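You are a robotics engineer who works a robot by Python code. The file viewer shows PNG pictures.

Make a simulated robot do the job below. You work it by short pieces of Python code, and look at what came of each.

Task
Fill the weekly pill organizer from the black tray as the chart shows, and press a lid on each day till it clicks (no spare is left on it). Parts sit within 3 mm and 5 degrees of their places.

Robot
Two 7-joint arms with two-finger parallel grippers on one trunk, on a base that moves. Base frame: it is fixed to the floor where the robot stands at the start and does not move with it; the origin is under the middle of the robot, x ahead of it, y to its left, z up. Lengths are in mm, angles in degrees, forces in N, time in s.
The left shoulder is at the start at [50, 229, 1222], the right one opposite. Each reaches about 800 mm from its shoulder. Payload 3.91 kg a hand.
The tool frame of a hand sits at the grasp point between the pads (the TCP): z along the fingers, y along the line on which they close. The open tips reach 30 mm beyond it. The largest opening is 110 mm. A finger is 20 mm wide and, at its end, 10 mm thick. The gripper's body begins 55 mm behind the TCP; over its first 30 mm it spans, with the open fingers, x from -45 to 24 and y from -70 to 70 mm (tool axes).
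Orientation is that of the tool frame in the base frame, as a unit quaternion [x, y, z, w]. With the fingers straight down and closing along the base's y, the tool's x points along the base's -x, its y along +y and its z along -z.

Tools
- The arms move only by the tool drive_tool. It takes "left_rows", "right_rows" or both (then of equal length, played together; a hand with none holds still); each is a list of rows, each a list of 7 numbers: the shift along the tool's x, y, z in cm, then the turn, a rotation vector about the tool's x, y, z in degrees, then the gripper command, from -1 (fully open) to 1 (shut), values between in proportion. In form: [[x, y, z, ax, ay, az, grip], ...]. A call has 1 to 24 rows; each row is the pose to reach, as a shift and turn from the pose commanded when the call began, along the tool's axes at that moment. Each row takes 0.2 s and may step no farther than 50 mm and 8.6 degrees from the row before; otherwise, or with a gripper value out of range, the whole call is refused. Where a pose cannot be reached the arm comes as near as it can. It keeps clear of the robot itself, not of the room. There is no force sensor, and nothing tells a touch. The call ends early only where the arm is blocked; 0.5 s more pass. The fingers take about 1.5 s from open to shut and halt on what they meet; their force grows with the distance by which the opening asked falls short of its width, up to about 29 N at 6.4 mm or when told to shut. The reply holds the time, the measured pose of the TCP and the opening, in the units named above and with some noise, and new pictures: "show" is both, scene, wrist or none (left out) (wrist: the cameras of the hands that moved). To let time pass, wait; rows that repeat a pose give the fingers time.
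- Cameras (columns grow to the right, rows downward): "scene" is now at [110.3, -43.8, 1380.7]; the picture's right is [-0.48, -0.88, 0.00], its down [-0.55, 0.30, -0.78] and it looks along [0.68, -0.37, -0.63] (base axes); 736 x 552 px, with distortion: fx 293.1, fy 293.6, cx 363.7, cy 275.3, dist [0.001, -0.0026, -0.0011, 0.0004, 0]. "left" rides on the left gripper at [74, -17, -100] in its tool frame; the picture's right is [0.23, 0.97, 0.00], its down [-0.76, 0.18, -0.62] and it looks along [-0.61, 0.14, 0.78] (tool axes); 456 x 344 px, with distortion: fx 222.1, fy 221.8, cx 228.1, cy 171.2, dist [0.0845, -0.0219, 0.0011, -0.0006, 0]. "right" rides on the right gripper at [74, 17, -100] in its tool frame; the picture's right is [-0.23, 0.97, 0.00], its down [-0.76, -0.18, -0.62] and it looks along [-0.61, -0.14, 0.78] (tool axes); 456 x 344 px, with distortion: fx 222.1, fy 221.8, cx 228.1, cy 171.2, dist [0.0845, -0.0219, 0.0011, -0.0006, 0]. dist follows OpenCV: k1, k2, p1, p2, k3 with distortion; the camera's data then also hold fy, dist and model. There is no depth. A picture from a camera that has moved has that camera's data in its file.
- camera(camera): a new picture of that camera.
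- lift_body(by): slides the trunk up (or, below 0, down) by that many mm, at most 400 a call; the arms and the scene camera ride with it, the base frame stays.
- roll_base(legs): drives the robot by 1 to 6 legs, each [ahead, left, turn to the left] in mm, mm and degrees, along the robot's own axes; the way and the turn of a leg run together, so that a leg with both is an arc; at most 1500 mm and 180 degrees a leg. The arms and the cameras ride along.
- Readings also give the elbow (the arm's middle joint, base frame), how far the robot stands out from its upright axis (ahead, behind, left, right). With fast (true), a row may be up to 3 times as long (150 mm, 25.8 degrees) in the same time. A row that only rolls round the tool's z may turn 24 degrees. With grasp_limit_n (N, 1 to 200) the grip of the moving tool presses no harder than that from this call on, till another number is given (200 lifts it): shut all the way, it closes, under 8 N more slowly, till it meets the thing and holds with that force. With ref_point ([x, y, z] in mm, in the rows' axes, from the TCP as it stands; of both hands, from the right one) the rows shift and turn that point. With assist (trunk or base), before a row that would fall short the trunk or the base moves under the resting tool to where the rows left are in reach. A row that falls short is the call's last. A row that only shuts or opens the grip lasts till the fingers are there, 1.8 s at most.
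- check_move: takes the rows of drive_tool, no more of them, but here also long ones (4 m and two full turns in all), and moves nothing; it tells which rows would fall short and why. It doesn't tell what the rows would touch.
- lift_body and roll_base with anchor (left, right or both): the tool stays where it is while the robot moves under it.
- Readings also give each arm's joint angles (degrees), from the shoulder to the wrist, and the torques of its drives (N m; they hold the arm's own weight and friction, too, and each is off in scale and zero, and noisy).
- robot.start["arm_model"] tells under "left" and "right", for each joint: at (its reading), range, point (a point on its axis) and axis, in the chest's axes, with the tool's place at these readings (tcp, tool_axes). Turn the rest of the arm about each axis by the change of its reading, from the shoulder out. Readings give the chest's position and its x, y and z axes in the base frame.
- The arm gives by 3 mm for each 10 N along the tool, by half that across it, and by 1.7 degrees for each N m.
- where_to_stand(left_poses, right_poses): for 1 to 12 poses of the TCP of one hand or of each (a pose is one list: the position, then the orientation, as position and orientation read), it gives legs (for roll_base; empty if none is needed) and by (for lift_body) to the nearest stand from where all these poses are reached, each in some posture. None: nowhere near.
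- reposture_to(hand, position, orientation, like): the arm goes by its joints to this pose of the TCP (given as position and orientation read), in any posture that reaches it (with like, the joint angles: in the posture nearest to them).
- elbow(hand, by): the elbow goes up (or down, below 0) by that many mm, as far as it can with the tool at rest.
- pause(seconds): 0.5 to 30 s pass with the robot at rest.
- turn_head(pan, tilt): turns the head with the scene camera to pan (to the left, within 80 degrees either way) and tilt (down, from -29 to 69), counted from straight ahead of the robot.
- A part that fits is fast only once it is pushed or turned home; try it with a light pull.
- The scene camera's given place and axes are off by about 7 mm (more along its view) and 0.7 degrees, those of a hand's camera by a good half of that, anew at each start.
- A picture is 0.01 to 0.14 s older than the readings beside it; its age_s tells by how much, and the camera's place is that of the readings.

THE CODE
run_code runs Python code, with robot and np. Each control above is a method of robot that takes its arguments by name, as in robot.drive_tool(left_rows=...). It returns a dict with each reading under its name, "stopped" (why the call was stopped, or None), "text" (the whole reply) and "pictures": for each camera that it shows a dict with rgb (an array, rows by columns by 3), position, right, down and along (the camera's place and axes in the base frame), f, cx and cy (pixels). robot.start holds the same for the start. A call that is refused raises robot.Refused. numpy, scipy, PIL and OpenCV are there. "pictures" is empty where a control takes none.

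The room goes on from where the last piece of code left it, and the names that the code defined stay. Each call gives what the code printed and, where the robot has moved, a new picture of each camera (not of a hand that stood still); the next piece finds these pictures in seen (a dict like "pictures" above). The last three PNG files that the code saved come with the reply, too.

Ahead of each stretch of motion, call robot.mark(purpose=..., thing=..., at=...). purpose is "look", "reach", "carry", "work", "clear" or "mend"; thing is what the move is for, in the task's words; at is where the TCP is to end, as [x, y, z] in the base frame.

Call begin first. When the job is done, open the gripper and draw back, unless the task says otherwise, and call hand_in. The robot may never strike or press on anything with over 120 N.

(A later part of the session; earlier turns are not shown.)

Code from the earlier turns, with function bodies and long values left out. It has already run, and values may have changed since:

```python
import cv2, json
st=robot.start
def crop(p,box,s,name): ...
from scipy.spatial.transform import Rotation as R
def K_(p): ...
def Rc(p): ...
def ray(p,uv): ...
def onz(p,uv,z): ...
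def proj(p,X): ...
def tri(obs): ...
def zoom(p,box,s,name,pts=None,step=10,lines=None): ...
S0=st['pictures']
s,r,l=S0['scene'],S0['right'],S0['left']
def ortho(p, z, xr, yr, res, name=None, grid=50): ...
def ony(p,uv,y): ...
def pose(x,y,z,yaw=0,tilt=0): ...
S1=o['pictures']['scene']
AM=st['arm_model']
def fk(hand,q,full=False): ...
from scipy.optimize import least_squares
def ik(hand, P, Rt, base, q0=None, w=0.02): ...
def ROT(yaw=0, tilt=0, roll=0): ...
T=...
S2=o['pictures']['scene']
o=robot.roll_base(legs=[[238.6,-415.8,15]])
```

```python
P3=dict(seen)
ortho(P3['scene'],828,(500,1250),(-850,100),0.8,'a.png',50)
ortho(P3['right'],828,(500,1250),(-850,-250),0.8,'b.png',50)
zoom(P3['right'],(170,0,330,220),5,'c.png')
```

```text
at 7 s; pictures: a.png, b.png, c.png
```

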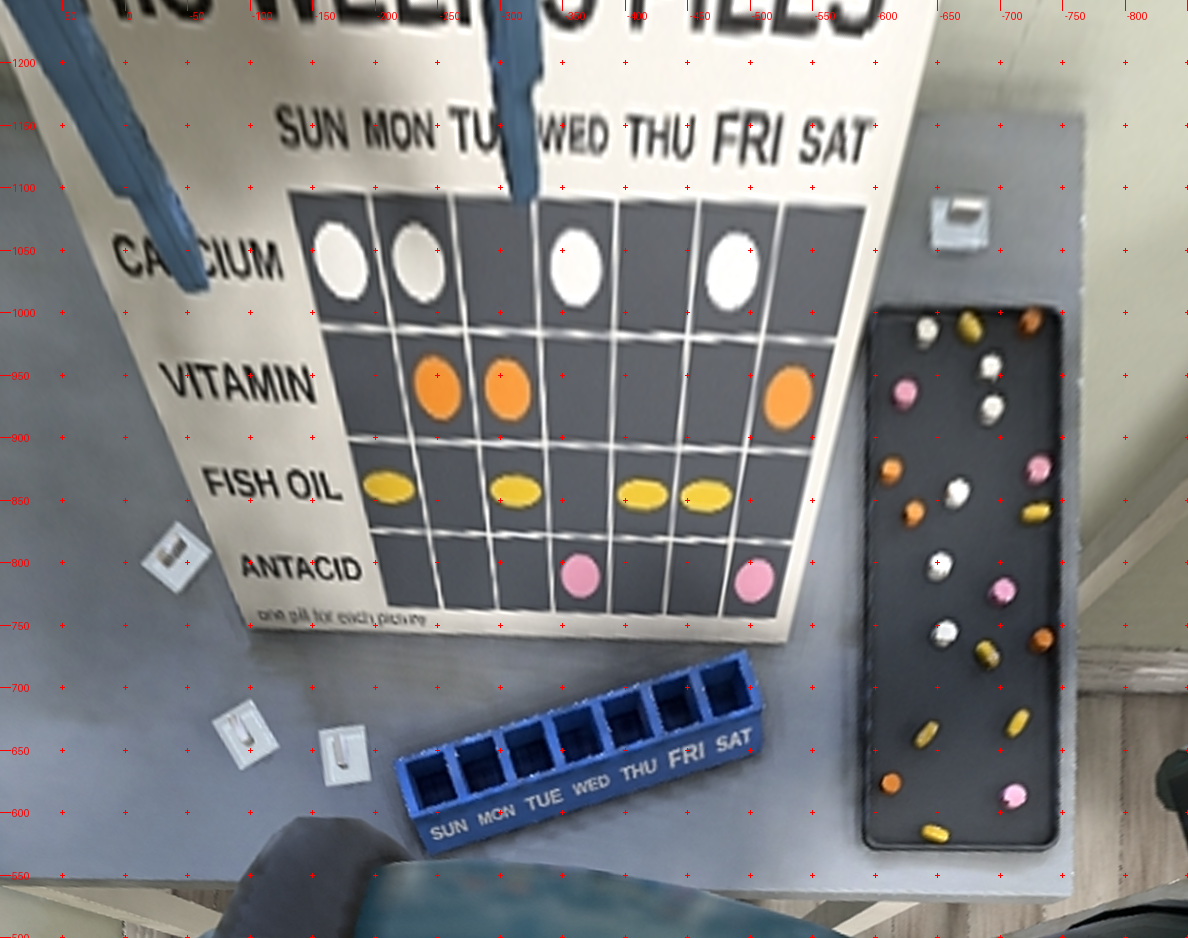

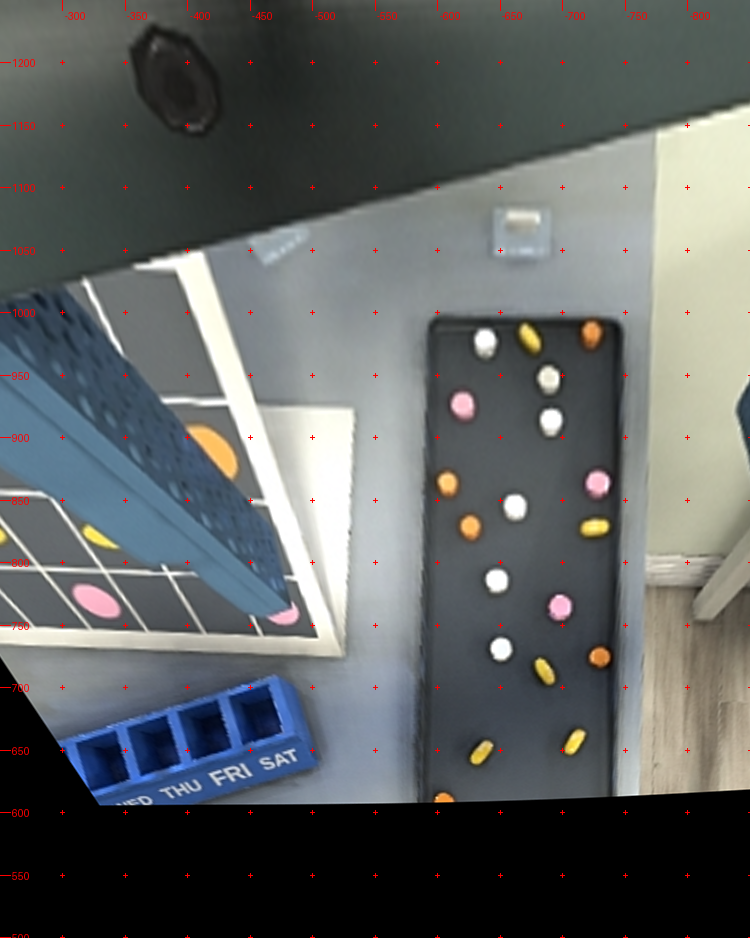

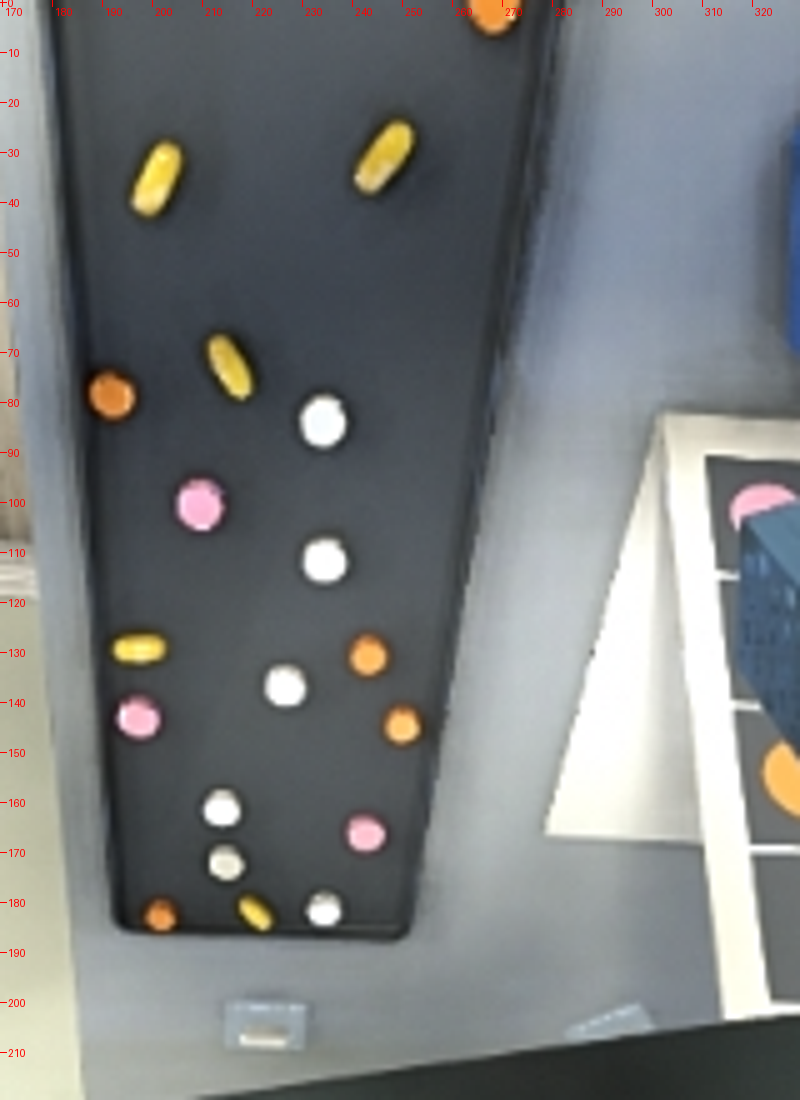

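```python
def mount(p,pos,quat):
    Rt=R.from_quat(quat).as_matrix()
    return Rt.T@(p['position']-np.array(pos)), Rt.T@Rc(p)
print(mount(S0['right'],st['right_position'],st['right_orientation']))
print(mount(P3['right'],o['right_position'],o['right_orientation']))
print(mount(S0['left'],st['left_position'],st['left_orientation']))
print(mount(P3['left'],o['left_position'],o['left_orientation']))
def nominal(h):
    sg=1 if h=='right' else -1
    t=np.array([74.,17*sg,-100])
    ri=np.array([-0.2277*sg,0.9737,0]);al=np.array([-0.6075,-0.1421*sg,0.7815]);dn=np.cross(al,ri)
    M=np.stack([ri,dn,al],1);u,_,vt=np.linalg.svd(M)
    return t,u@vt
def toolcam(h,rgb,mt=None):
    t,M=mt if mt is not None else nominal(h)
    p=dict(S0[h]);p.update(position=t,right=M[:,0],down=M[:,1],along=M[:,2],rgb=rgb);return p
tc=toolcam('right',P3['right']['rgb'])
pts=[proj(tc,[x,y,z]) for x in(-10,10) for y in(-65,-55,55,65) for z in(30,0)]
print(np.round(pts,1))
zoom(tc,(60,120,180,240),7,'a.png',pts)
zoom(tc,(300,85,420,205),7,'b.png',pts)
```

```text
(array([  74.3       ,   17.7033648 , -101.66479664]), array([[-0.22791179, -0.76116893, -0.60718866],
       [ 0.97367889, -0.1766485 , -0.14403028],
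       [ 0.0023724 , -0.62403298,  0.7813944 ]]))
(array([  74.60768982,   16.65862128, -100.61368176]), array([[-0.22901274, -0.76188784, -0.60587135],
       [ 0.97342279, -0.17995688, -0.14164602],
       [-0.00111233, -0.62220772,  0.7828514 ]]))
(array([ 72.3030552 , -15.6       , -98.54480306]), array([[ 2.27411819e-01, -7.62107983e-01, -6.06197399e-01],
       [ 9.73798579e-01,  1.77694626e-01,  1.41918809e-01],
       [-4.39437383e-04, -6.22588180e-01,  7.82549529e-01]]))
(array([ 74.04760777, -17.55360203, -99.50383329]), array([[ 2.27852407e-01, -7.59952114e-01, -6.08733165e-01],
       [ 9.73695350e-01,  1.77318701e-01,  1.43092430e-01],
       [-8.03620585e-04, -6.25324606e-01,  7.80364332e-01]]))
[[145.  167.7]
 [130.7 197.1]
 [158.  165.2]
 [145.9 194.3]
 [313.9 134.7]
 [330.4 161.7]
 [330.2 131.4]
 [350.3 158.3]
 [131.2 144.9]
 [113.1 172.9]
 [145.2 142. ]
 [129.6 169.7]
 [314.3 105.8]
 [332.6 129.9]
 [332.2 101.8]
 [354.8 125.4]]
at 7 s; pictures: a.png, b.png
```

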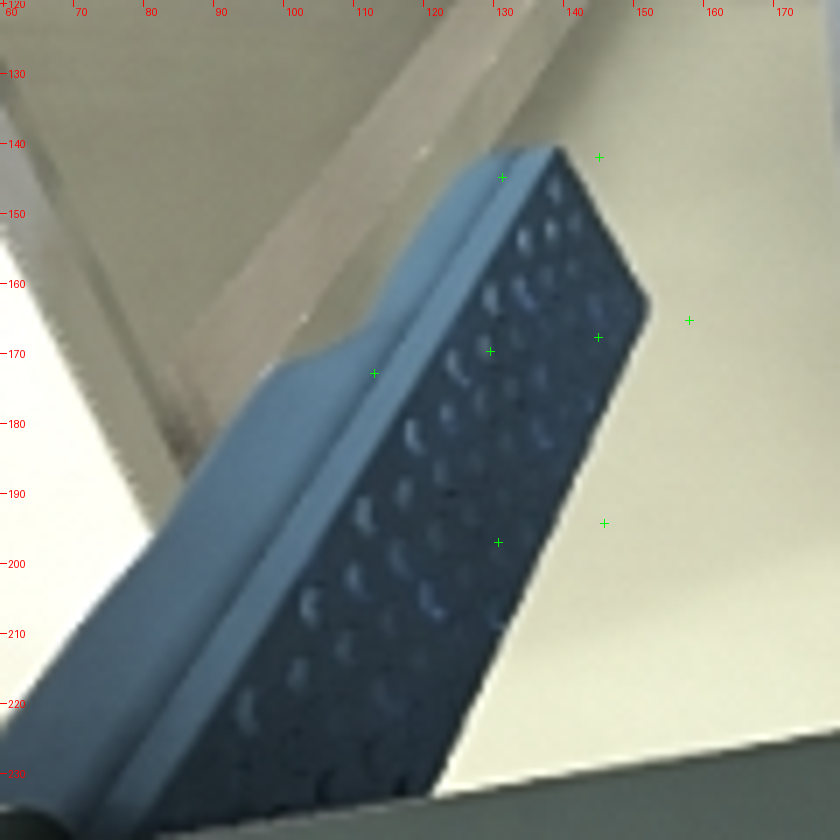

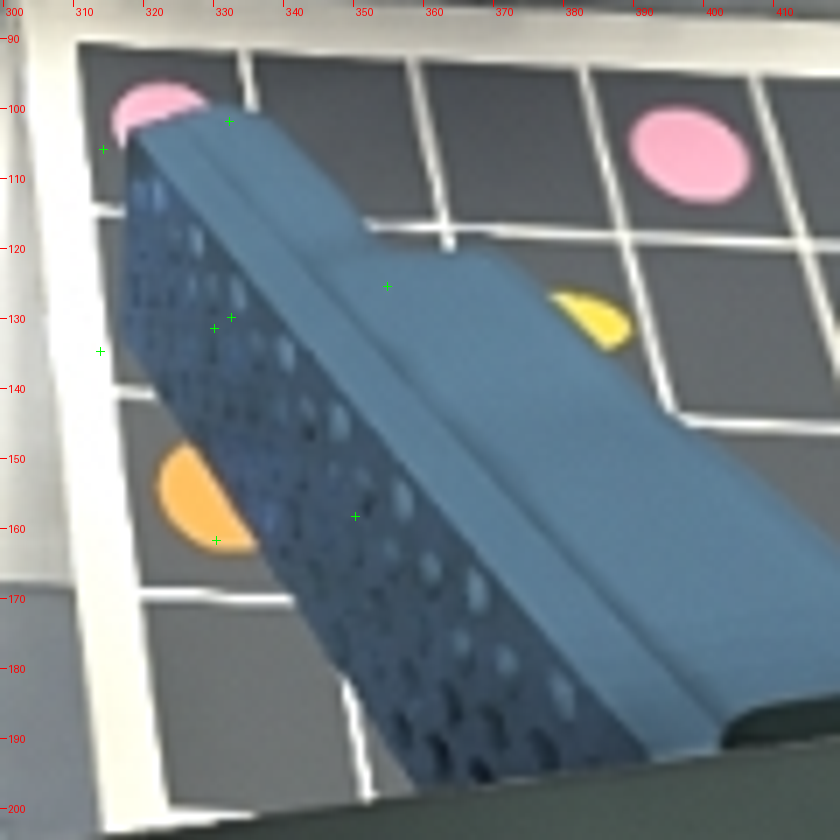

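```python
for i in range(3):
    c=robot.camera(camera='right'); p=c['pictures']['right']
    print(c.get('time'),c.get('right_position'),c.get('right_orientation'),p['position'],p['right'],p['along'])
print(c['text'][:300])
sc=P3['scene']
pos=np.array(o['left_position']);Rt=R.from_quat(o['left_orientation']).as_matrix()
def box(P,Rt,lo,hi):
    C=np.array([[x,y,z] for x in(lo[0],hi[0]) for y in(lo[1],hi[1]) for z in(lo[2],hi[2])])@Rt.T+P
    E=[(0,1),(2,3),(4,5),(6,7),(0,2),(1,3),(4,6),(5,7),(0,4),(1,5),(2,6),(3,7)]
    return [(C[a],C[b]) for a,b in E]
L=[proj(sc,np.array(e)) for e in box(pos,Rt,(-45,-70,-85),(24,70,-55))+box(pos,Rt,(-10,55,-55),(10,65,30))+box(pos,Rt,(-10,-65,-55),(10,-55,30))]
zoom(sc,(130,0,350,290),3.5,'a.png',lines=L,pts=[proj(sc,P3['left']['position']),proj(sc,pos+Rt@[0,0,-190])])
pos=np.array(o['right_position']);Rt=R.from_quat(o['right_orientation']).as_matrix()
L=[proj(sc,np.array(e)) for e in box(pos,Rt,(-45,-70,-85),(24,70,-55))+box(pos,Rt,(-10,55,-55),(10,65,30))+box(pos,Rt,(-10,-65,-55),(10,-55,30))]
zoom(sc,(490,0,736,290),3.5,'b.png',lines=L,pts=[proj(sc,P3['right']['position']),proj(sc,pos+Rt@[0,0,-190])])
```

```text
None None None [ 596.7 -666.  1262.9] [-3.180e-02  9.994e-01 -9.000e-04] [ 0.622   0.0191 -0.7827]
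None None None [ 596.7 -666.  1262.9] [-3.180e-02  9.994e-01 -9.000e-04] [ 0.622   0.0191 -0.7827]
None None None [ 596.7 -666.  1262.9] [-3.180e-02  9.994e-01 -9.000e-04] [ 0.622   0.0191 -0.7827]
taken
at 7 s; pictures: a.png, b.png
```

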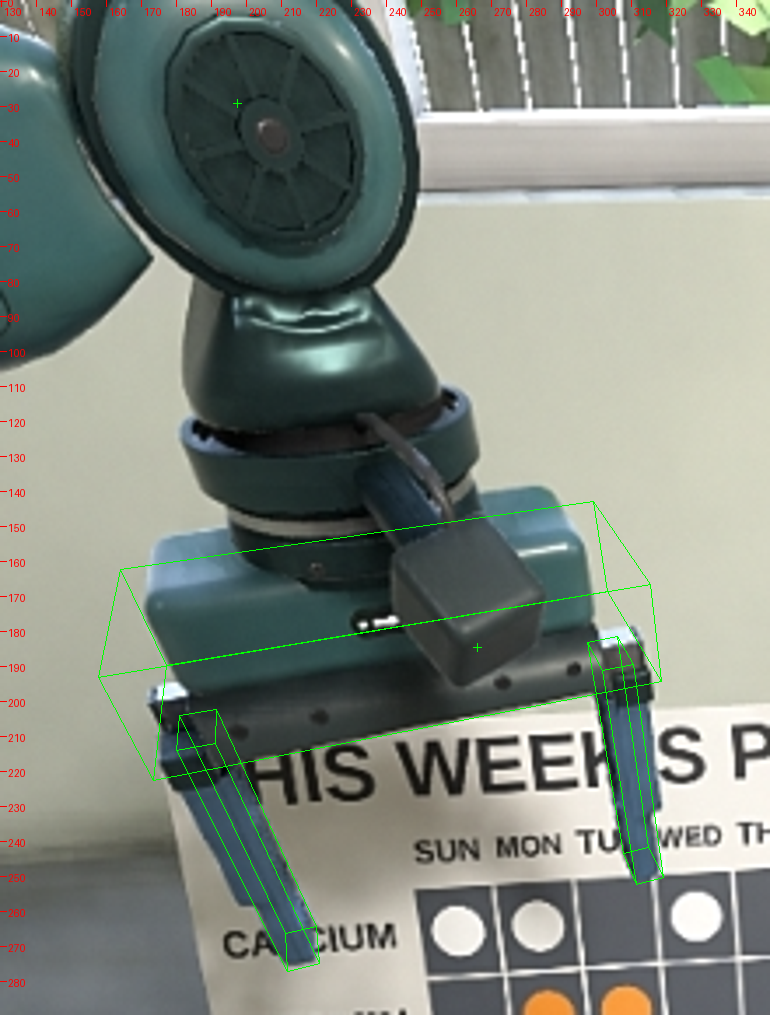

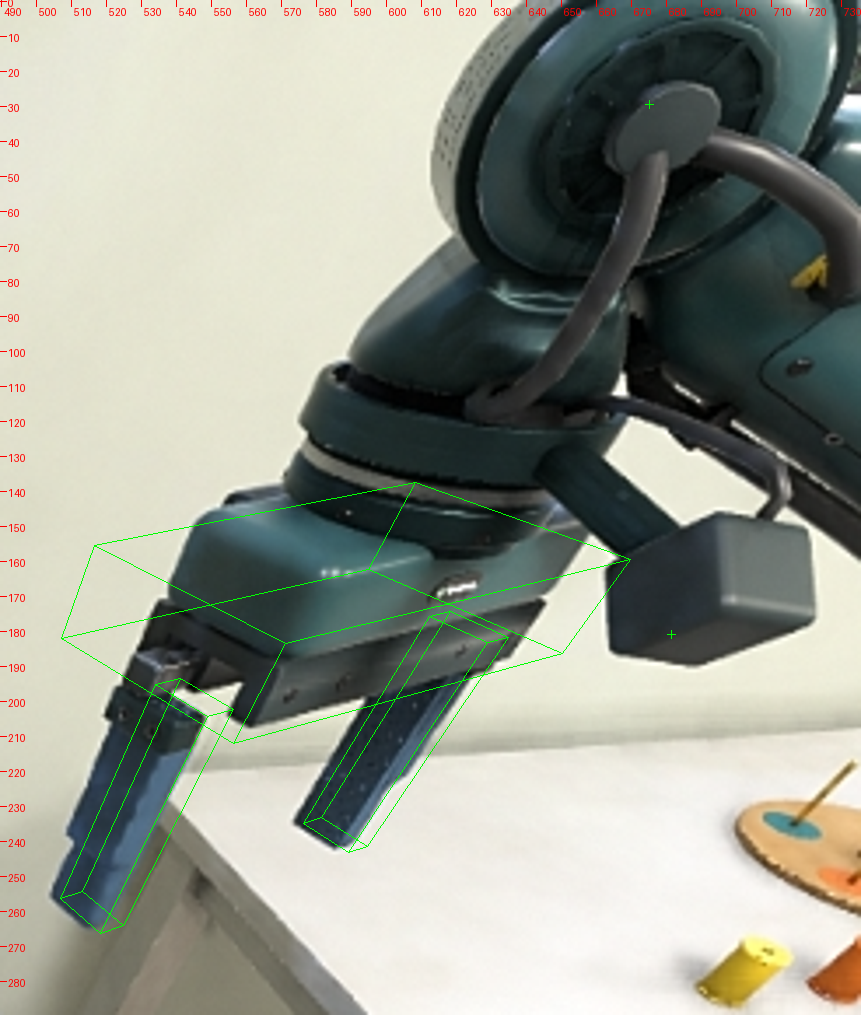

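```python
from scipy.spatial.transform import Slerp
def G(w): return float(np.clip(1-2*w/110,-1,1))
CMD={}
for h in('left','right'):
    t,M=nominal(h); p=P3[h]
    R1=Rc(p)@M.T; R2=R.from_quat(o[h+'_orientation']).as_matrix()
    Rm=ROT(15.04)
    CMD[h]=dict(P=(p['position']-Rm@t+np.array(o[h+'_position']))/2,R=Rm,g=-1.)
    print(h,CMD[h]['P'],R.from_matrix(R1@Rm.T).as_rotvec(degrees=True),R.from_matrix(R2@Rm.T).as_rotvec(degrees=True))
LOG=[]
def smoothpath(pts,rad):
    # polyline with rounded corners -> dense points, and arc position of each waypoint
    pts=[np.array(p,float) for p in pts]; out=[pts[0]]; idx=[0]
    for i in range(1,len(pts)-1):
        a,b,c=pts[i-1],pts[i],pts[i+1]; la,lc=np.linalg.norm(b-a),np.linalg.norm(c-b)
        r=rad[i-1] if np.ndim(rad) else rad
        if la<1e-6 or lc<1e-6: out.append(b); idx.append(len(out)-1); continue
        p0=b+(a-b)/la*min(r,la/2 if i>1 else la*0.8); p1=b+(c-b)/lc*min(r,lc/2 if i<len(pts)-2 else lc*0.8)
        for k,t in enumerate(np.linspace(0,1,21)):
            out.append((1-t)**2*p0+2*t*(1-t)*b+t*t*p1)
            if k==10: idx.append(len(out)-1)
    out.append(pts[-1]); idx.append(len(out)-1)
    out=np.array(out); s=np.r_[0,np.cumsum(np.linalg.norm(np.diff(out,axis=0),axis=1))]
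    return out,s,s[idx]
def plan(h,wps,vmax=42,amax=7.5,n=None,rad=40,rollmax=16):
    # wps: list of (P,Rm,opening or None)
    c=CMD[h]; Ps=[c['P']]+[np.array(w[0],float) for w in wps]; Rs=[c['R']]
    gs=[c['g']]
    for w in wps:
        Rs.append(Rs[-1] if w[1] is None else w[1]); gs.append(gs[-1] if w[2] is None else G(w[2]))
    dense,sd,sw=smoothpath(Ps,rad)
    cost=[]
    for i in range(len(wps)):
        rv=R.from_matrix(Rs[i].T@Rs[i+1]).as_rotvec(degrees=True)
        v=vmax[i] if np.ndim(vmax) else vmax
        cost.append(max((sw[i+1]-sw[i])/v,np.linalg.norm(rv)/amax,0.05))
    cu=np.r_[0,np.cumsum(cost)]; tot=cu[-1]
    nmin=int(np.ceil(tot+1.5)) if tot>1 else (2 if tot>0.4 else 1)
    n=max(n or 0,nmin)
    ta=min(n/2,max(1.5,min(n-tot,n/3)))  # ramp rows
    t=np.arange(1,n+1,dtype=float); v=tot/(n-ta)
    u=np.where(t<ta,v*t*t/(2*ta),np.where(t<=n-ta,v*(t-ta/2),tot-v*(n-t)**2/(2*ta)))
    u=np.clip(u,0,tot); u[-1]=tot
    sa=np.interp(u,cu,sw); P=np.stack([np.interp(sa,sd,dense[:,k]) for k in range(3)],1); P[-1]=Ps[-1]
    Rr=Slerp(cu,R.from_matrix(Rs))(u).as_matrix(); g=np.interp(u,cu,gs)
    return [(P[i],Rr[i],float(g[i])) for i in range(n)]
def torows(h,seq):
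    c=CMD[h]
    return [list(map(float,np.r_[c['R'].T@(P-c['P'])/10,R.from_matrix(c['R'].T@Rm).as_rotvec(degrees=True),g])) for P,Rm,g in seq]
LAST={}
def run(seqs,show='both',tag='',**kw):
    n=max(len(v) for v in seqs.values())
    seqs={h:list(v)+[v[-1]]*(n-len(v)) for h,v in seqs.items()}
    for k0 in range(0,n,24):
        part={h:v[k0:k0+24] for h,v in seqs.items()}
        out=robot.drive_tool(show=show if k0+24>=n else 'none',**{h+'_rows':torows(h,v) for h,v in part.items()},**kw)
        for h,v in part.items(): CMD[h]=dict(P=v[-1][0].copy(),R=v[-1][1].copy(),g=v[-1][2])
        if out['stopped']: print('STOPPED',out['stopped']); print(out['text']); break
    LAST.clear();LAST.update(out)
    LOG.append(dict(tag=tag,out=out,cmd={h:dict(CMD[h]) for h in CMD}))
    for h in seqs:
        dP=np.array(out[h+'_position'])-CMD[h]['P']; dR=R.from_matrix(R.from_quat(out[h+'_orientation']).as_matrix()@CMD[h]['R'].T).as_rotvec(degrees=True)
        print(f"[{len(LOG)-1}] {tag} {h} t={out['time']} n={n} cmd",np.round(CMD[h]['P'],1),'dP',np.round(dP,1),'dR',np.round(dR,2),'open',out[h+'_opening'],'q',out[h+'_joint angles'],'chest z',out['chest position'][2])
    return out
def check(h,seq):
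    c=robot.check_move(**{h+'_rows':torows(h,seq[:24])}); print(h,c['text'][:400])
sr=plan('right',[((715,-653,1000),ROT(0),36)],n=9)
sl=plan('left',[((650,0,1130),ROT(5),40)],n=9)
print(len(sr),len(sl))
sr=plan('right',[((715,-653,1000),ROT(0),36)],n=len(sl))
check('right',sr);check('left',sl)
robot.mark(purpose="reach",thing="white calcium pill in the black tray",at=[730,-651,860])
o=run({'right':sr,'left':sl},tag='approach W1')
```

```text
left [ 698.37686808 -296.3399153  1163.15      ] [-0.03927811  0.02806849  0.14203531] [-0.12863463  0.0986335   0.13413805]
right [ 672.83825461 -663.05757862 1162.6       ] [-0.05315797  0.11093128 -0.05577173] [-0.11364903 -0.01500254  0.02050669]
9 9
right every row is in reach
left every row is in reach
[0] approach W1 right t=9.3 n=9 cmd [ 715. -653. 1000.] dP [ 0.2  0.3 -0.5] dR [0. 0. 0.] open 35.8 q [33.9, 84.3, -38.2, 123.2, -96.3, 89.2, -128.4] chest z 1222.9
[0] approach W1 left t=9.3 n=9 cmd [ 650.    0. 1130.] dP [-1.   0.5  0.5] dR [-0.12  0.11 -0.07] open 40.0 q [98.5, 56.7, -83.2, 103.4, 98.1, -102.4, 37.8] chest z 1222.9
at 9 s; pictures: scene, right, left
```

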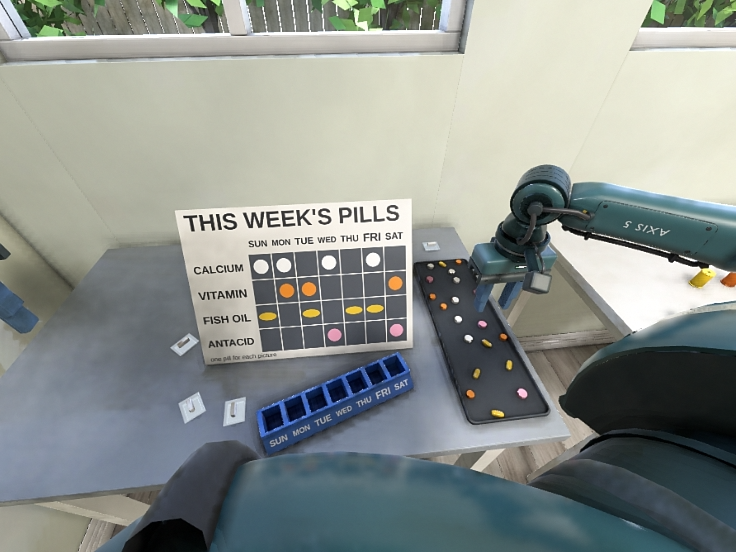

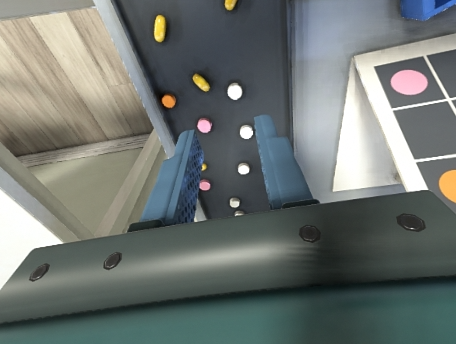

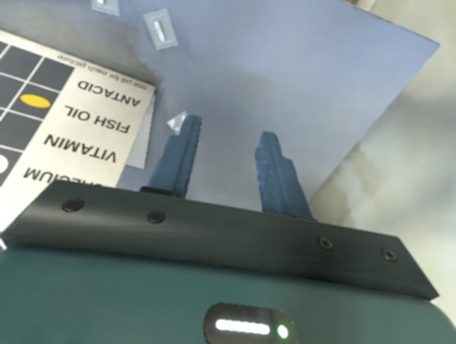

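```python
pr=LOG[0]['out']['pictures']['right']
tc=toolcam('right',pr['rgb'])
pts=[proj(tc,[x,y,30]) for x in(-10,10) for y in(-18,18)]
print(np.round(pts,1))
zoom(tc,(165,105,285,185),10,'a.png',pts)
def blobs(p,minA=12):
    rgb=p['rgb']; hsv=cv2.cvtColor(rgb,cv2.COLOR_RGB2HSV); V=hsv[...,2].astype(float)
    m=(V>135).astype(np.uint8)
    n,lab,stt,cen=cv2.connectedComponentsWithStats(m,connectivity=4); out=[]
    for i in range(1,n):
        if not(minA<=stt[i,4]<=2500): continue
        mk=lab==i; ring=(cv2.dilate(mk.astype(np.uint8),np.ones((7,7)))>0)&~(cv2.dilate(mk.astype(np.uint8),np.ones((3,3)))>0)
        if np.median(V[ring])>110: continue
        col=rgb[mk].mean(0); out.append(dict(uv=cen[i],A=stt[i,4],col=col,mask=mk,box=stt[i,:4]))
    return out
for nm,p in(('P3',P3['right']),('L0',pr)):
    print(nm)
    for b in blobs(p):
        X=onz(p,b['uv'],833)
        if 560<X[0]<1010 and -750<X[1]<-590: print(np.round(b['uv'],1),b['A'],np.round(b['col']),np.round(X,1))
zoom(pr,(140,0,300,140),7,'b.png',[b['uv'] for b in blobs(pr)])
```

```text
[[207.  155.8]
 [257.4 145.9]
 [198.2 131.1]
 [252.8 119.5]]
P3
[268.2   2.2] 51 [227. 149.  71.] [ 611.5 -605.5  833. ]
[246.3  31.1] 83 [208. 182.  89.] [ 647.7 -635.3  833. ]
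[200.9  35.4] 86 [224. 201.  99.] [ 656.1 -708.9  833. ]
[215.5  73.1] 61 [205. 181.  89.] [ 712.  -685.4  833. ]
[191.9  78.7] 54 [201. 131.  69.] [ 723.3 -728.8  833. ]
[234.2  83.7] 71 [234. 236. 235.] [ 729.2 -650.8  833. ]
[209.6 100.5] 69 [233. 179. 203.] [ 762.3 -697.4  833. ]
[234.4 111.7] 61 [237. 237. 236.] [ 783.5 -647.5  833. ]
[197.5 129.3] 47 [218. 197. 103.] [ 825.6 -724.6  833. ]
[243.1 130.6] 44 [222. 165.  98.] [ 825.5 -626.7  833. ]
[226.5 136.7] 56 [229. 229. 228.] [ 841.6 -662.1  833. ]
[197.4 143.3] 49 [229. 180. 195.] [ 860.5 -726.9  833. ]
[250.  144.8] 38 [222. 174. 110.] [ 860.5 -608.6  833. ]
[213.9 161.3] 40 [233. 233. 231.] [ 909.2 -690.3  833. ]
[242.8 166.2] 43 [222. 176. 186.] [ 921.6 -620.4  833. ]
[214.7 172.3] 34 [216. 215. 200.] [ 943.  -688.6  833. ]
[234.4 181.5] 33 [223. 223. 220.] [ 971.7 -638.3  833. ]
[220.5 182.4] 23 [209. 188.  97.] [ 975.8 -674.   833. ]
[201.7 183. ] 22 [199. 134.  76.] [ 979.3 -722.3  833. ]
L0
[229.4   3.8] 86 [197. 169.  76.] [ 651.1 -637.4  833. ]
[159.1  28.1] 250 [219. 196.  85.] [ 654.1 -709.4  833. ]
[200.6  82.7] 150 [199. 174.  77.] [ 711.8 -685.3  833. ]
[234.3  91.1] 187 [232. 234. 233.] [ 729.7 -649.5  833. ]
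[168.  101.1] 125 [208. 133.  65.] [ 723.7 -730.2  833. ]
[203.8 125.5] 150 [229. 175. 198.] [ 764.  -697.5  833. ]
[245.8 131.7] 146 [233. 236. 235.] [ 785.3 -645.5  833. ]
[200.7 160.1] 17 [ 85. 112. 156.] [ 816.4 -718.3  833. ]
[242.9 168.7] 95 [230. 231. 229.] [ 846.  -660.9  833. ]
[203.4 166.8] 22 [193. 173. 100.] [ 829.1 -718.1  833. ]
[204.3 185.3] 79 [210. 152. 168.] [ 865.3 -727.6  833. ]
[233.8 203.2] 59 [202. 202. 191.] [ 916.5 -690.1  833. ]
[237.2 213.8] 12 [179. 180. 172.] [ 944.7 -690.   833. ]
at 9 s; pictures: a.png, b.png
```

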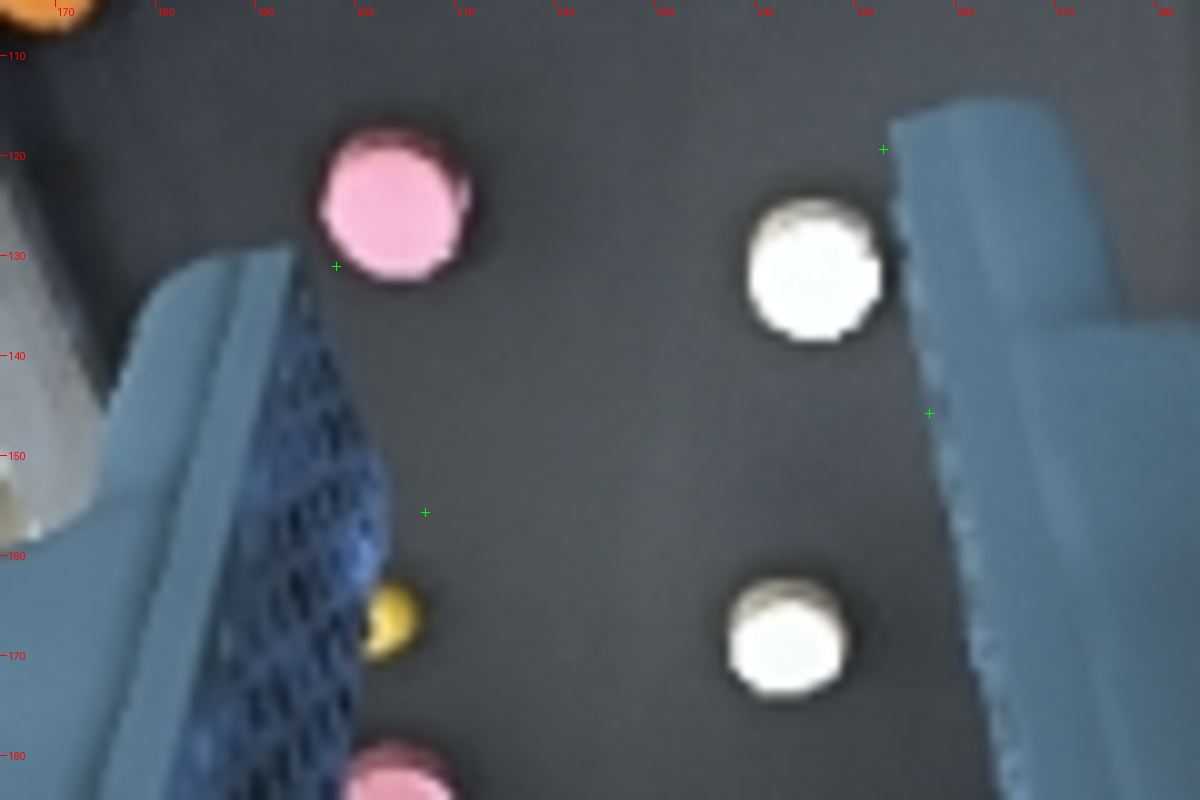

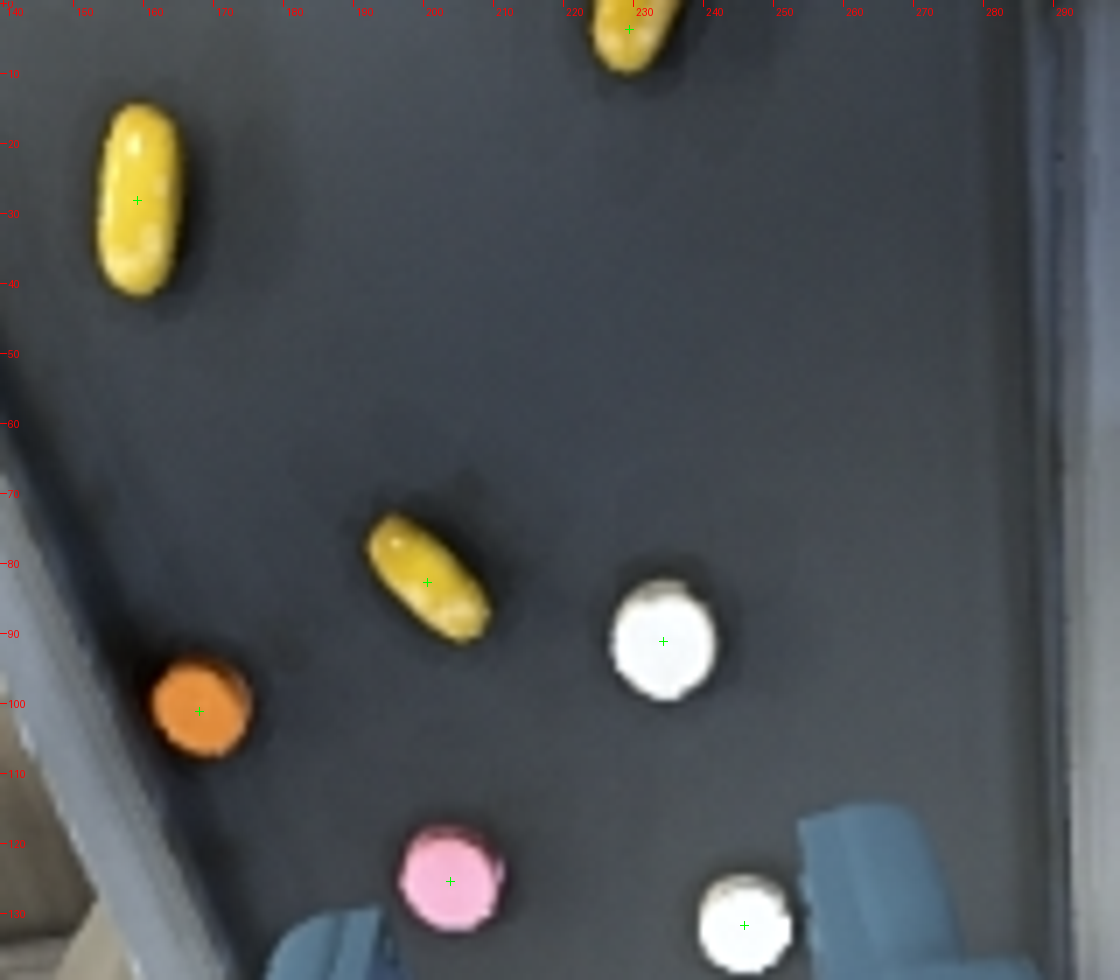

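```python
def handpose(out,h,cmd=None,p=None):
    p=p or out['pictures'][h]; t,M=nominal(h)
    R1=Rc(p)@M.T; R2=R.from_quat(out[h+'_orientation']).as_matrix()
    Rl=[R1,R2]+([cmd['R']] if cmd else []); Rm=R.from_matrix(Rl).mean().as_matrix()
    Pl=[p['position']-Rm@t,np.array(out[h+'_position'])]+([cmd['P']] if cmd else [])
    return np.mean(Pl,0),Rm
VIEW={}  # name -> dict(h,P,R,rgb,obs)
def addview(name,h,rgb,P,Rm): VIEW[name]=dict(h=h,P=np.array(P,float),R=Rm,rgb=rgb,obs={},dP=np.zeros(3),dR=np.zeros(3))
def addlog(i,h,usecmd=True):
    L=LOG[i]; P,Rm=handpose(L['out'],h,L['cmd'][h] if usecmd else None); nm=f'{h[0]}{i}'
    addview(nm,h,L['out']['pictures'][h]['rgb'],P,Rm); return nm
addview('rS0','right',S0['right']['rgb'],*handpose(st,'right'))
addview('lS0','left',S0['left']['rgb'],*handpose(st,'left'))
addview('rP3','right',P3['right']['rgb'],[672.8,-663.0,1162.6],ROT(15.04))
addview('lP3','left',P3['left']['rgb'],[698.4,-296.3,1163.15],ROT(15.15))
addlog(0,'right');addlog(0,'left')
MT={'left':np.zeros(6),'right':np.zeros(6)}
def mnt(h,m=None):
    m=MT[h] if m is None else m; t,M=nominal(h)
    return t+M@m[:3], M@R.from_rotvec(m[3:],degrees=True).as_matrix()
def cam(v,m=None,d=None):
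    v=VIEW[v] if isinstance(v,str) else v
    t,M=mnt(v['h'],m); d=np.r_[v['dP'],v['dR']] if d is None else d
    Rm=R.from_rotvec(d[3:],degrees=True).as_matrix()@v['R']; Mw=Rm@M
    p=dict(S0[v['h']]);p.update(position=v['P']+d[:3]+Rm@t,right=Mw[:,0],down=Mw[:,1],along=Mw[:,2],rgb=v['rgb']);return p
def fproj(h,pos,Mw,X):
    Y=(np.atleast_2d(X)-pos)@Mw; x=Y[:,0]/Y[:,2];y=Y[:,1]/Y[:,2];r2=x*x+y*y
    k1,k2,p1,p2,_=S0[h]['dist'];f=1+k1*r2+k2*r2*r2
    return np.c_[(x*f+2*p1*x*y+p2*(r2+2*x*x))*222.1+228.1,(y*f+p1*(r2+2*y*y)+2*p2*x*y)*221.8+171.2]
PILL=dict(Y1=(583,-648),O1=(615,-606),P1=(605,-708),Y2=(647.7,-635.3),Y3=(656,-709),Y4=(712,-685.4),O2=(723.3,-728.8),W1=(729.2,-650.8),P2=(762.3,-697.4),W2=(783.5,-647.5),Y5=(825.6,-724.6),O3=(825.5,-626.7),W3=(841.6,-662.1),P3=(860.5,-726.9),O4=(860.5,-608.6),W4=(909.2,-690.3),P4=(921.6,-620.4),W5=(943,-688.6),W6=(971.7,-638.3),Y6=(975.8,-674),O5=(979.3,-722.3))
LM={k:np.array([v[0],v[1],833.]) for k,v in PILL.items()}
GONE=set()
def pillblob(p,X,name):
    # silhouette of a pill near its predicted place; None if hidden or cut
    uv=proj(p,X); dist=(X-p['position'])@p['along']
    if dist<50: return None
    rp=222/dist*(12 if name[0]=='Y' else 9)
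    H,W=p['rgb'].shape[:2]
    if not(rp+2<uv[0]<W-rp-2 and rp+2<uv[1]<H-rp-2): return None
    rgb=p['rgb'].astype(float); Rr=rgb[...,0]
    yy,xx=np.mgrid[:H,:W]; dd=np.hypot(xx-uv[0],yy-uv[1]); win=dd<rp*1.9+4
    warm=(rgb[...,0]>rgb[...,2]-12)
    bg=np.percentile(Rr[win],25); fg=np.percentile(Rr[dd<rp*0.6+1],80)
    if fg<150: return None
    m=(Rr>bg+0.30*(fg-bg))&win&warm
    n,lab,stt,cen=cv2.connectedComponentsWithStats(m.astype(np.uint8),connectivity=4)
    if n<2: return None
    i=1+np.argmin(np.linalg.norm(cen[1:]-uv,axis=1)+100*(stt[1:,4]<rp*rp*0.5))
    mk=lab==i
    if np.linalg.norm(cen[i]-uv)>rp*0.8+2: return None
    ring=(cv2.dilate(mk.astype(np.uint8),np.ones((7,7)))>0)&~mk
    blue=((rgb[...,2]-rgb[...,0])>32)&ring
    ys,xs=np.nonzero(mk)
    return dict(uv=cen[i],A=stt[i,4],Amm=stt[i,4]*(dist/222)**2,occ=blue.sum()/ring.sum(),pts=np.c_[xs,ys])
def body_v(h,u): # row where the gripper body begins in the picture
    return np.interp(u,[0,40,130,300,456],[280,240,233,207,180]) if h=='right' else np.interp(u,[0,50,150,330,400,456],[200,180,193,222,233,285])
def obs_pills(nm,verbose=True,skip=()):
    p=cam(nm); txt=[]
    for k in PILL:
        if k in GONE or k in skip: continue
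        b=pillblob(p,LM[k],k)
        if b is None or b['occ']>0.03 or b['pts'][:,1].max()>body_v(VIEW[nm]['h'],b['uv'][0])-2: continue
        VIEW[nm]['obs'][k]=b['uv']; txt.append(f"{k}:{np.round(b['uv']-proj(p,LM[k]),1)} {b['Amm']:.0f}")
    if verbose: print(nm,'; '.join(txt))
FING={'right':[(110,10,-1,(139.5,140.3)),(110,-10,-1,(152.5,163.2)),(110,10,1,(317.5,103.2)),(110,-10,1,(317,133)),(36,10,-1,(194,128.7)),(36,10,1,(253.4,116.5)),(36,-10,-1,(203.3,152.5))],'left':[]}
FP=np.array([0.9,10.])  # pad set-back, half width
def BA(hands=('right',),verbose=True):
    global FP
    views=[k for k,v in VIEW.items() if v['h'] in hands and v['obs']]
    names=sorted({n for k in views for n in VIEW[k]['obs']}); ix={n:i for i,n in enumerate(names)}
    nh=len(hands); nv=len(views)
    x0=np.r_[np.concatenate([MT[h] for h in hands]),FP,np.mean([LM[n][2] for n in names if n in PILL] or [833]),np.concatenate([np.r_[VIEW[k]['dP'],VIEW[k]['dR']] for k in views]),np.concatenate([LM[n] for n in names])]
    a=6*nh+3; b=a+6*nv; L0=np.array([LM[n] for n in names]); isp=np.array([n in PILL for n in names])
    OB={k:(np.array([ix[n] for n in VIEW[k]['obs']]),np.array(list(VIEW[k]['obs'].values()),float)) for k in views}
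    def f(x,split=False):
        r=[];L=x[b:].reshape(-1,3);rr={}; mm={h:mnt(h,x[6*i:6*i+6]) for i,h in enumerate(hands)}
        for j,k in enumerate(views):
            v=VIEW[k];d=x[a+6*j:a+6*j+6];t,M=mm[v['h']]
            Rm=R.from_rotvec(d[3:],degrees=True).as_matrix()@v['R']
            e=fproj(v['h'],v['P']+d[:3]+Rm@t,Rm@M,L[OB[k][0]])-OB[k][1]; rr[k]=e
            r+= [e.ravel()/0.5,d[:3]/v.get('sP',0.5),d[3:]/v.get('sR',0.1)]
        for i,h in enumerate(hands):
            r.append(x[6*i:6*i+6]/[2.5,2.5,4,.4,.4,.4])
            if FING[h]:
                X=np.array([[np.sign(fx)*x[6*nh+1],sy*(w/2+x[6*nh]),30] for w,fx,sy,_ in FING[h]])
                e=fproj(h,*mm[h],X)-np.array([q[3] for q in FING[h]]); rr['fing'+h]=e; r.append(e.ravel()/0.7)
        r.append([(x[6*nh]-0.5)/1,(x[6*nh+1]-10)/0.7]); r.append((L[isp,2]-x[6*nh+2])/0.7); r.append((L-L0).ravel()/60)
        return rr if split else np.concatenate(r)
    so=least_squares(f,x0,loss='soft_l1',f_scale=2,x_scale='jac',max_nfev=30); x=so.x
    for i,h in enumerate(hands): MT[h]=x[6*i:6*i+6]
    FP=x[6*nh:6*nh+2]
    for j,k in enumerate(views): VIEW[k]['dP']=x[a+6*j:a+6*j+3];VIEW[k]['dR']=x[a+6*j+3:a+6*j+6]
    for n in names: LM[n]=x[b+3*ix[n]:b+3*ix[n]+3]
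    for n in PILL:
        if n not in names: LM[n][2]=x[6*nh+2]
    sd=np.sqrt(np.diag(np.linalg.pinv(so.jac.T@so.jac)))
    if verbose:
        for i,h in enumerate(hands): print('mount',h,np.round(MT[h],2),'sd',np.round(sd[6*i:6*i+6],2))
        print('FP',np.round(FP,2),'pill z',round(x[6*nh+2],1),'sd',round(sd[6*nh+2],2))
        print({k:round(float(np.sqrt((e**2).mean())),2) for k,e in f(x,True).items()})
obs_pills('rP3');obs_pills('r0')
BA()
for k in PILL: print(k,np.round(LM[k],1))
```

```text
rP3 Y2:[0.6 0.4] 261; Y3:[0.5 0.8] 249; Y4:[0.3 0.5] 225; O2:[0.6 0.7] 218; W1:[0.3 0.6] 263; P2:[0.2 0.6] 292; W2:[0.3 0.5] 253; Y5:[0.4 0.4] 222; O3:[0.4 0.5] 205; W3:[0.4 0.5] 271; P3:[0.3 0.4] 268; O4:[0.3 0.5] 194; W4:[0.5 0.4] 234; P4:[0.3 0.5] 259; W5:[0.3 0.3] 222; W6:[0.3 0.5] 224; Y6:[0.6 0.5] 172; O5:[0.2 0.3] 187
r0 Y3:[-0.8 -0.7] 269; Y4:[0.4 1. ] 227; O2:[-0.3  1.5] 211; W1:[1.4 1.4] 275; P2:[0.5 2.3] 270; W2:[1.8 1.9] 261; W3:[1.4 2.9] 240; W4:[1.2 3.2] 227
mount right [ 0.43  0.33  5.04 -0.16  0.31 -0.36] sd [0.77 0.68 1.24 0.25 0.27 0.21]
FP [0.81 9.67] pill z 848.8 sd 3.72
{'rP3': 0.07, 'r0': 0.07, 'fingright': 0.49}
Y1 [ 583.  -648.   848.8]
O1 [ 615.  -606.   848.8]
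P1 [ 605.  -708.   848.8]
Y2 [ 650.3 -634.2  848.8]
Y3 [ 659.  -704.7  848.9]
Y4 [ 712.3 -681.9  848.8]
O2 [ 723.7 -723.   848.8]
W1 [ 728.8 -648.6  848.8]
P2 [ 761.  -693.1  848.8]
W2 [ 780.6 -644.6  848.8]
Y5 [ 821.5 -718.4  848.8]
O3 [ 820.8 -624.7  848.8]
W3 [ 836.8 -658.3  848.9]
P3 [ 855.1 -720.4  848.8]
O4 [ 854.2 -607.   848.8]
W4 [ 901.9 -684.6  848.9]
P4 [ 913.2 -617.9  848.8]
W5 [ 933.6 -683.   848.8]
W6 [ 961.6 -634.6  848.8]
Y6 [ 965.7 -668.1  848.8]
O5 [ 968.7 -715.3  848.8]
at 9 s; pictures: none, as the robot has not moved
```

```python
o=run({'right':plan('right',[((728.8,-648.6,918),ROT(0),30)],n=4)},tag='over W1')
nm=addlog(len(LOG)-1,'right'); obs_pills(nm); BA()
for k in('W1','Y4','P2','W2'): print(k,np.round(LM[k],1))
p=cam(nm); zoom(p,(130,20,330,200),5,'a.png',[proj(p,LM[k]) for k in PILL]+list(VIEW[nm]['obs'].values()))
```

```text
[1] over W1 right t=10.7 n=4 cmd [ 728.8 -648.6  918. ] dP [-0.2  0.7  0.4] dR [0.   0.11 0.  ] open 29.6 q [28.0, 77.1, -44.0, 116.3, -107.1, 82.0, -129.7] chest z 1222.9
r1 Y3:[-0.1  0. ] 235; Y4:[0.  0.7] 184; O2:[-0.9  0.7] 165; W1:[0.2 0.5] 215; W3:[0.  1.2] 165
mount right [ 0.2   0.28  4.94 -0.19  0.39 -0.33] sd [0.64 0.55 1.24 0.19 0.23 0.2 ]
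FP [0.82 9.67] pill z 851.7 sd 2.16
{'rP3': 0.06, 'r0': 0.08, 'r1': 0.1, 'fingright': 0.49}
W1 [ 728.  -648.3  851.6]
Y4 [ 711.8 -681.2  851.6]
P2 [ 760.  -692.3  851.6]
W2 [ 779.4 -644.4  851.6]
at 11 s; pictures: scene, right, a.png
```

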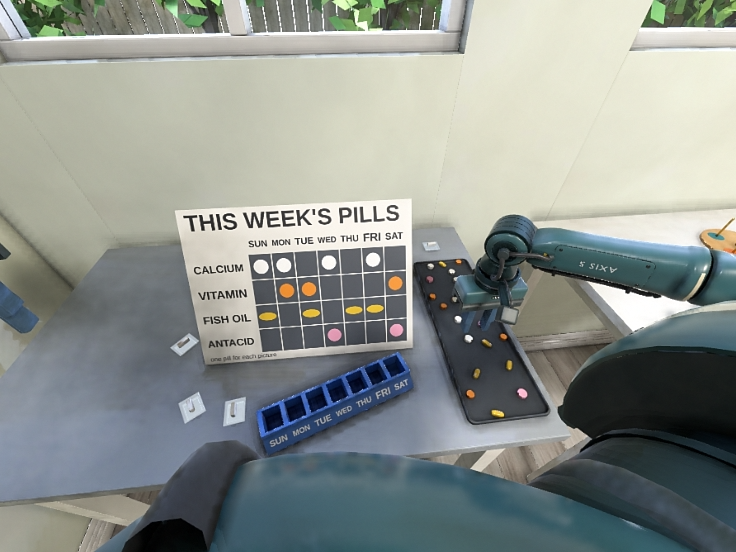

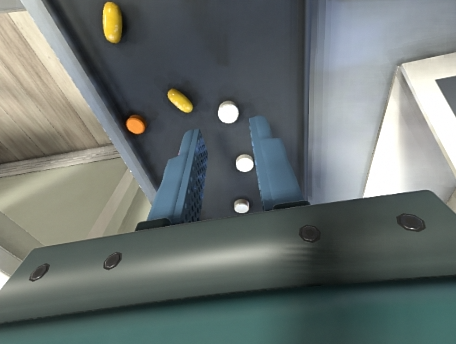

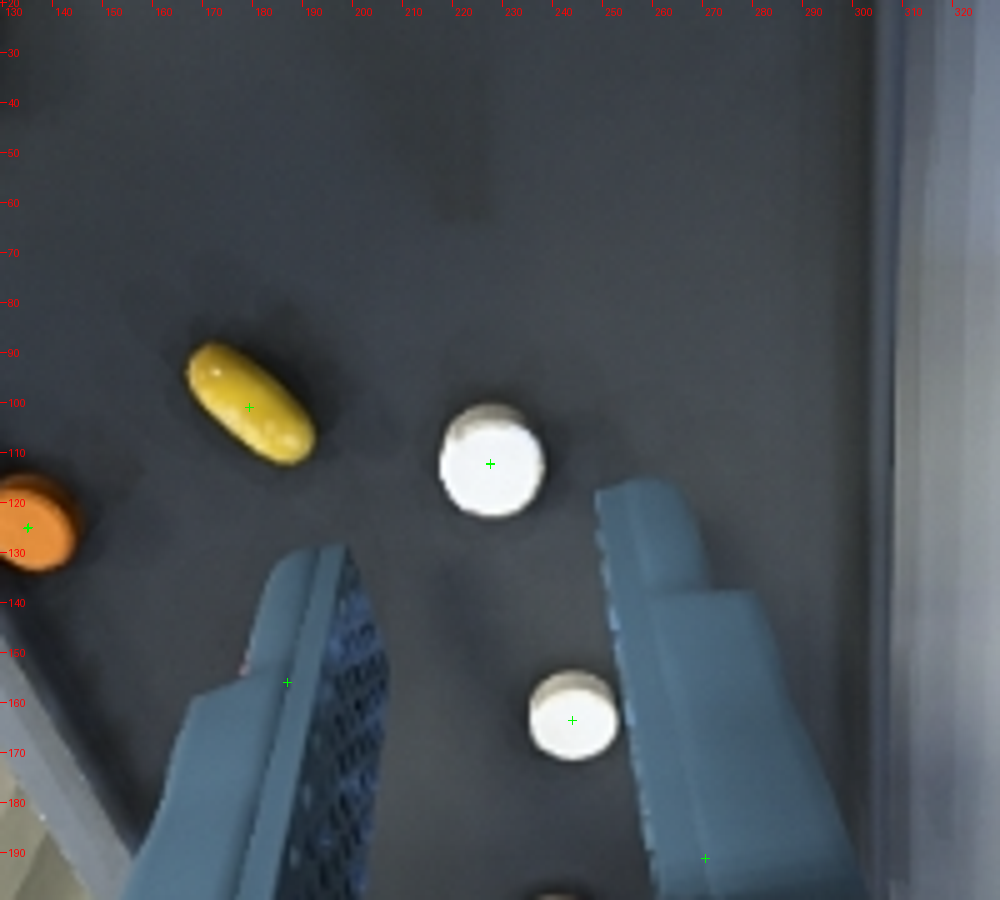

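```python
SV={'S0':S0['scene'],'S1':S1,'S2':S2,'P3':P3['scene']}
def scam(p,m):
    M=Rc(p); q=dict(p); M2=M@R.from_rotvec(m[3:],degrees=True).as_matrix()
    q.update(position=p['position']+M@m[:3],right=M2[:,0],down=M2[:,1],along=M2[:,2]);return q
obsS=[]
for nm_,p in SV.items():
    bl=blobs(p,6); 
    Xs=np.array([onz(p,b['uv'],838) for b in bl]); 
    for k in PILL:
        if k in('Y1','O1','P1'): continue
        d=np.linalg.norm(Xs[:,:2]-LM[k][:2],axis=1); i=d.argmin()
        if d[i]<16: obsS.append((nm_,k,bl[i]['uv']))
print({n:sum(1 for q in obsS if q[0]==n) for n in SV})
sc=P3['scene']
for dz in(-8,-4,0,4,8):
    c0=VIEW['r0']['P']+[-74,17,100]
    def f(m):
        r=[m/[4,4,6,.6,.6,.6]]
        for nm_,k,uv in obsS:
            X=LM[k]+(LM[k]-c0)*dz/(LM[k][2]-c0[2])
            r.append((proj(scam(SV[nm_],m),X)-uv)/0.5)
        return np.concatenate(r)
    so=least_squares(f,np.zeros(6),loss='soft_l1');print(dz,round(so.cost,1),np.round(so.x,2))
    if dz==0: MS=so.x
```

```text
{'S0': 0, 'S1': 4, 'S2': 0, 'P3': 16}
-8 12.5 [  4.62  -3.05 -10.33  -0.28  -0.5    0.26]
-4 4.8 [ 3.66 -0.06 -7.3  -0.02 -0.24  0.18]
0 4.2 [ 1.68  2.86 -3.99  0.23  0.1   0.07]
4 11.4 [ 0.32  6.04 -1.1   0.5   0.39 -0.05]
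8 22.9 [ 0.27  9.96  2.18  0.84  0.6  -0.15]
at 11 s; pictures: none, as the robot has not moved
```

```python
o=run({'right':plan('right',[((728.2,-648.3,879.5),ROT(0),30)],n=3)},tag='at W1')
nm=addlog(len(LOG)-1,'right'); obs_pills(nm); BA()
for k in('W1','Y4','P2','W2'): print(k,np.round(LM[k],1))
print(o['right_joint torques'],LOG[-2]['out']['right_joint torques'])
p=cam(nm); zoom(p,(160,80,300,200),8,'a.png',[proj(p,LM[k]) for k in PILL]+list(VIEW[nm]['obs'].values()))
```

```text
[2] at W1 right t=11.8 n=3 cmd [ 728.2 -648.3  879.5] dP [-0.2 -0.4  0. ] dR [-0.11  0.11  0.  ] open 29.6 q [25.2, 74.3, -46.4, 113.1, -111.4, 77.9, -130.2] chest z 1222.9
r2 Y3:[ 0.2 -0.2] 225; Y4:[-2.1 -0.9] 155; O2:[-0.5 -0.6] 154; W1:[-0.5 -0.9] 200; W2:[-1.5 -0.4] 171
mount right [ 0.57  0.38  4.98 -0.15  0.26 -0.39] sd [0.56 0.5  1.23 0.17 0.2  0.2 ]
FP [0.83 9.67] pill z 850.5 sd 1.67
{'rP3': 0.08, 'r0': 0.16, 'r1': 0.23, 'r2': 0.29, 'fingright': 0.48}
W1 [ 728.3 -648.5  850.3]
Y4 [ 711.8 -682.1  850.6]
P2 [ 760.4 -693.   850.5]
W2 [ 779.8 -645.1  850.5]
[6.51, 8.06, 5.24, 2.37, -0.01, -0.02, 0.03] [6.65, 8.3, 5.69, 2.1, -0.01, -0.01, 0.06]
at 12 s; pictures: scene, right, a.png
```

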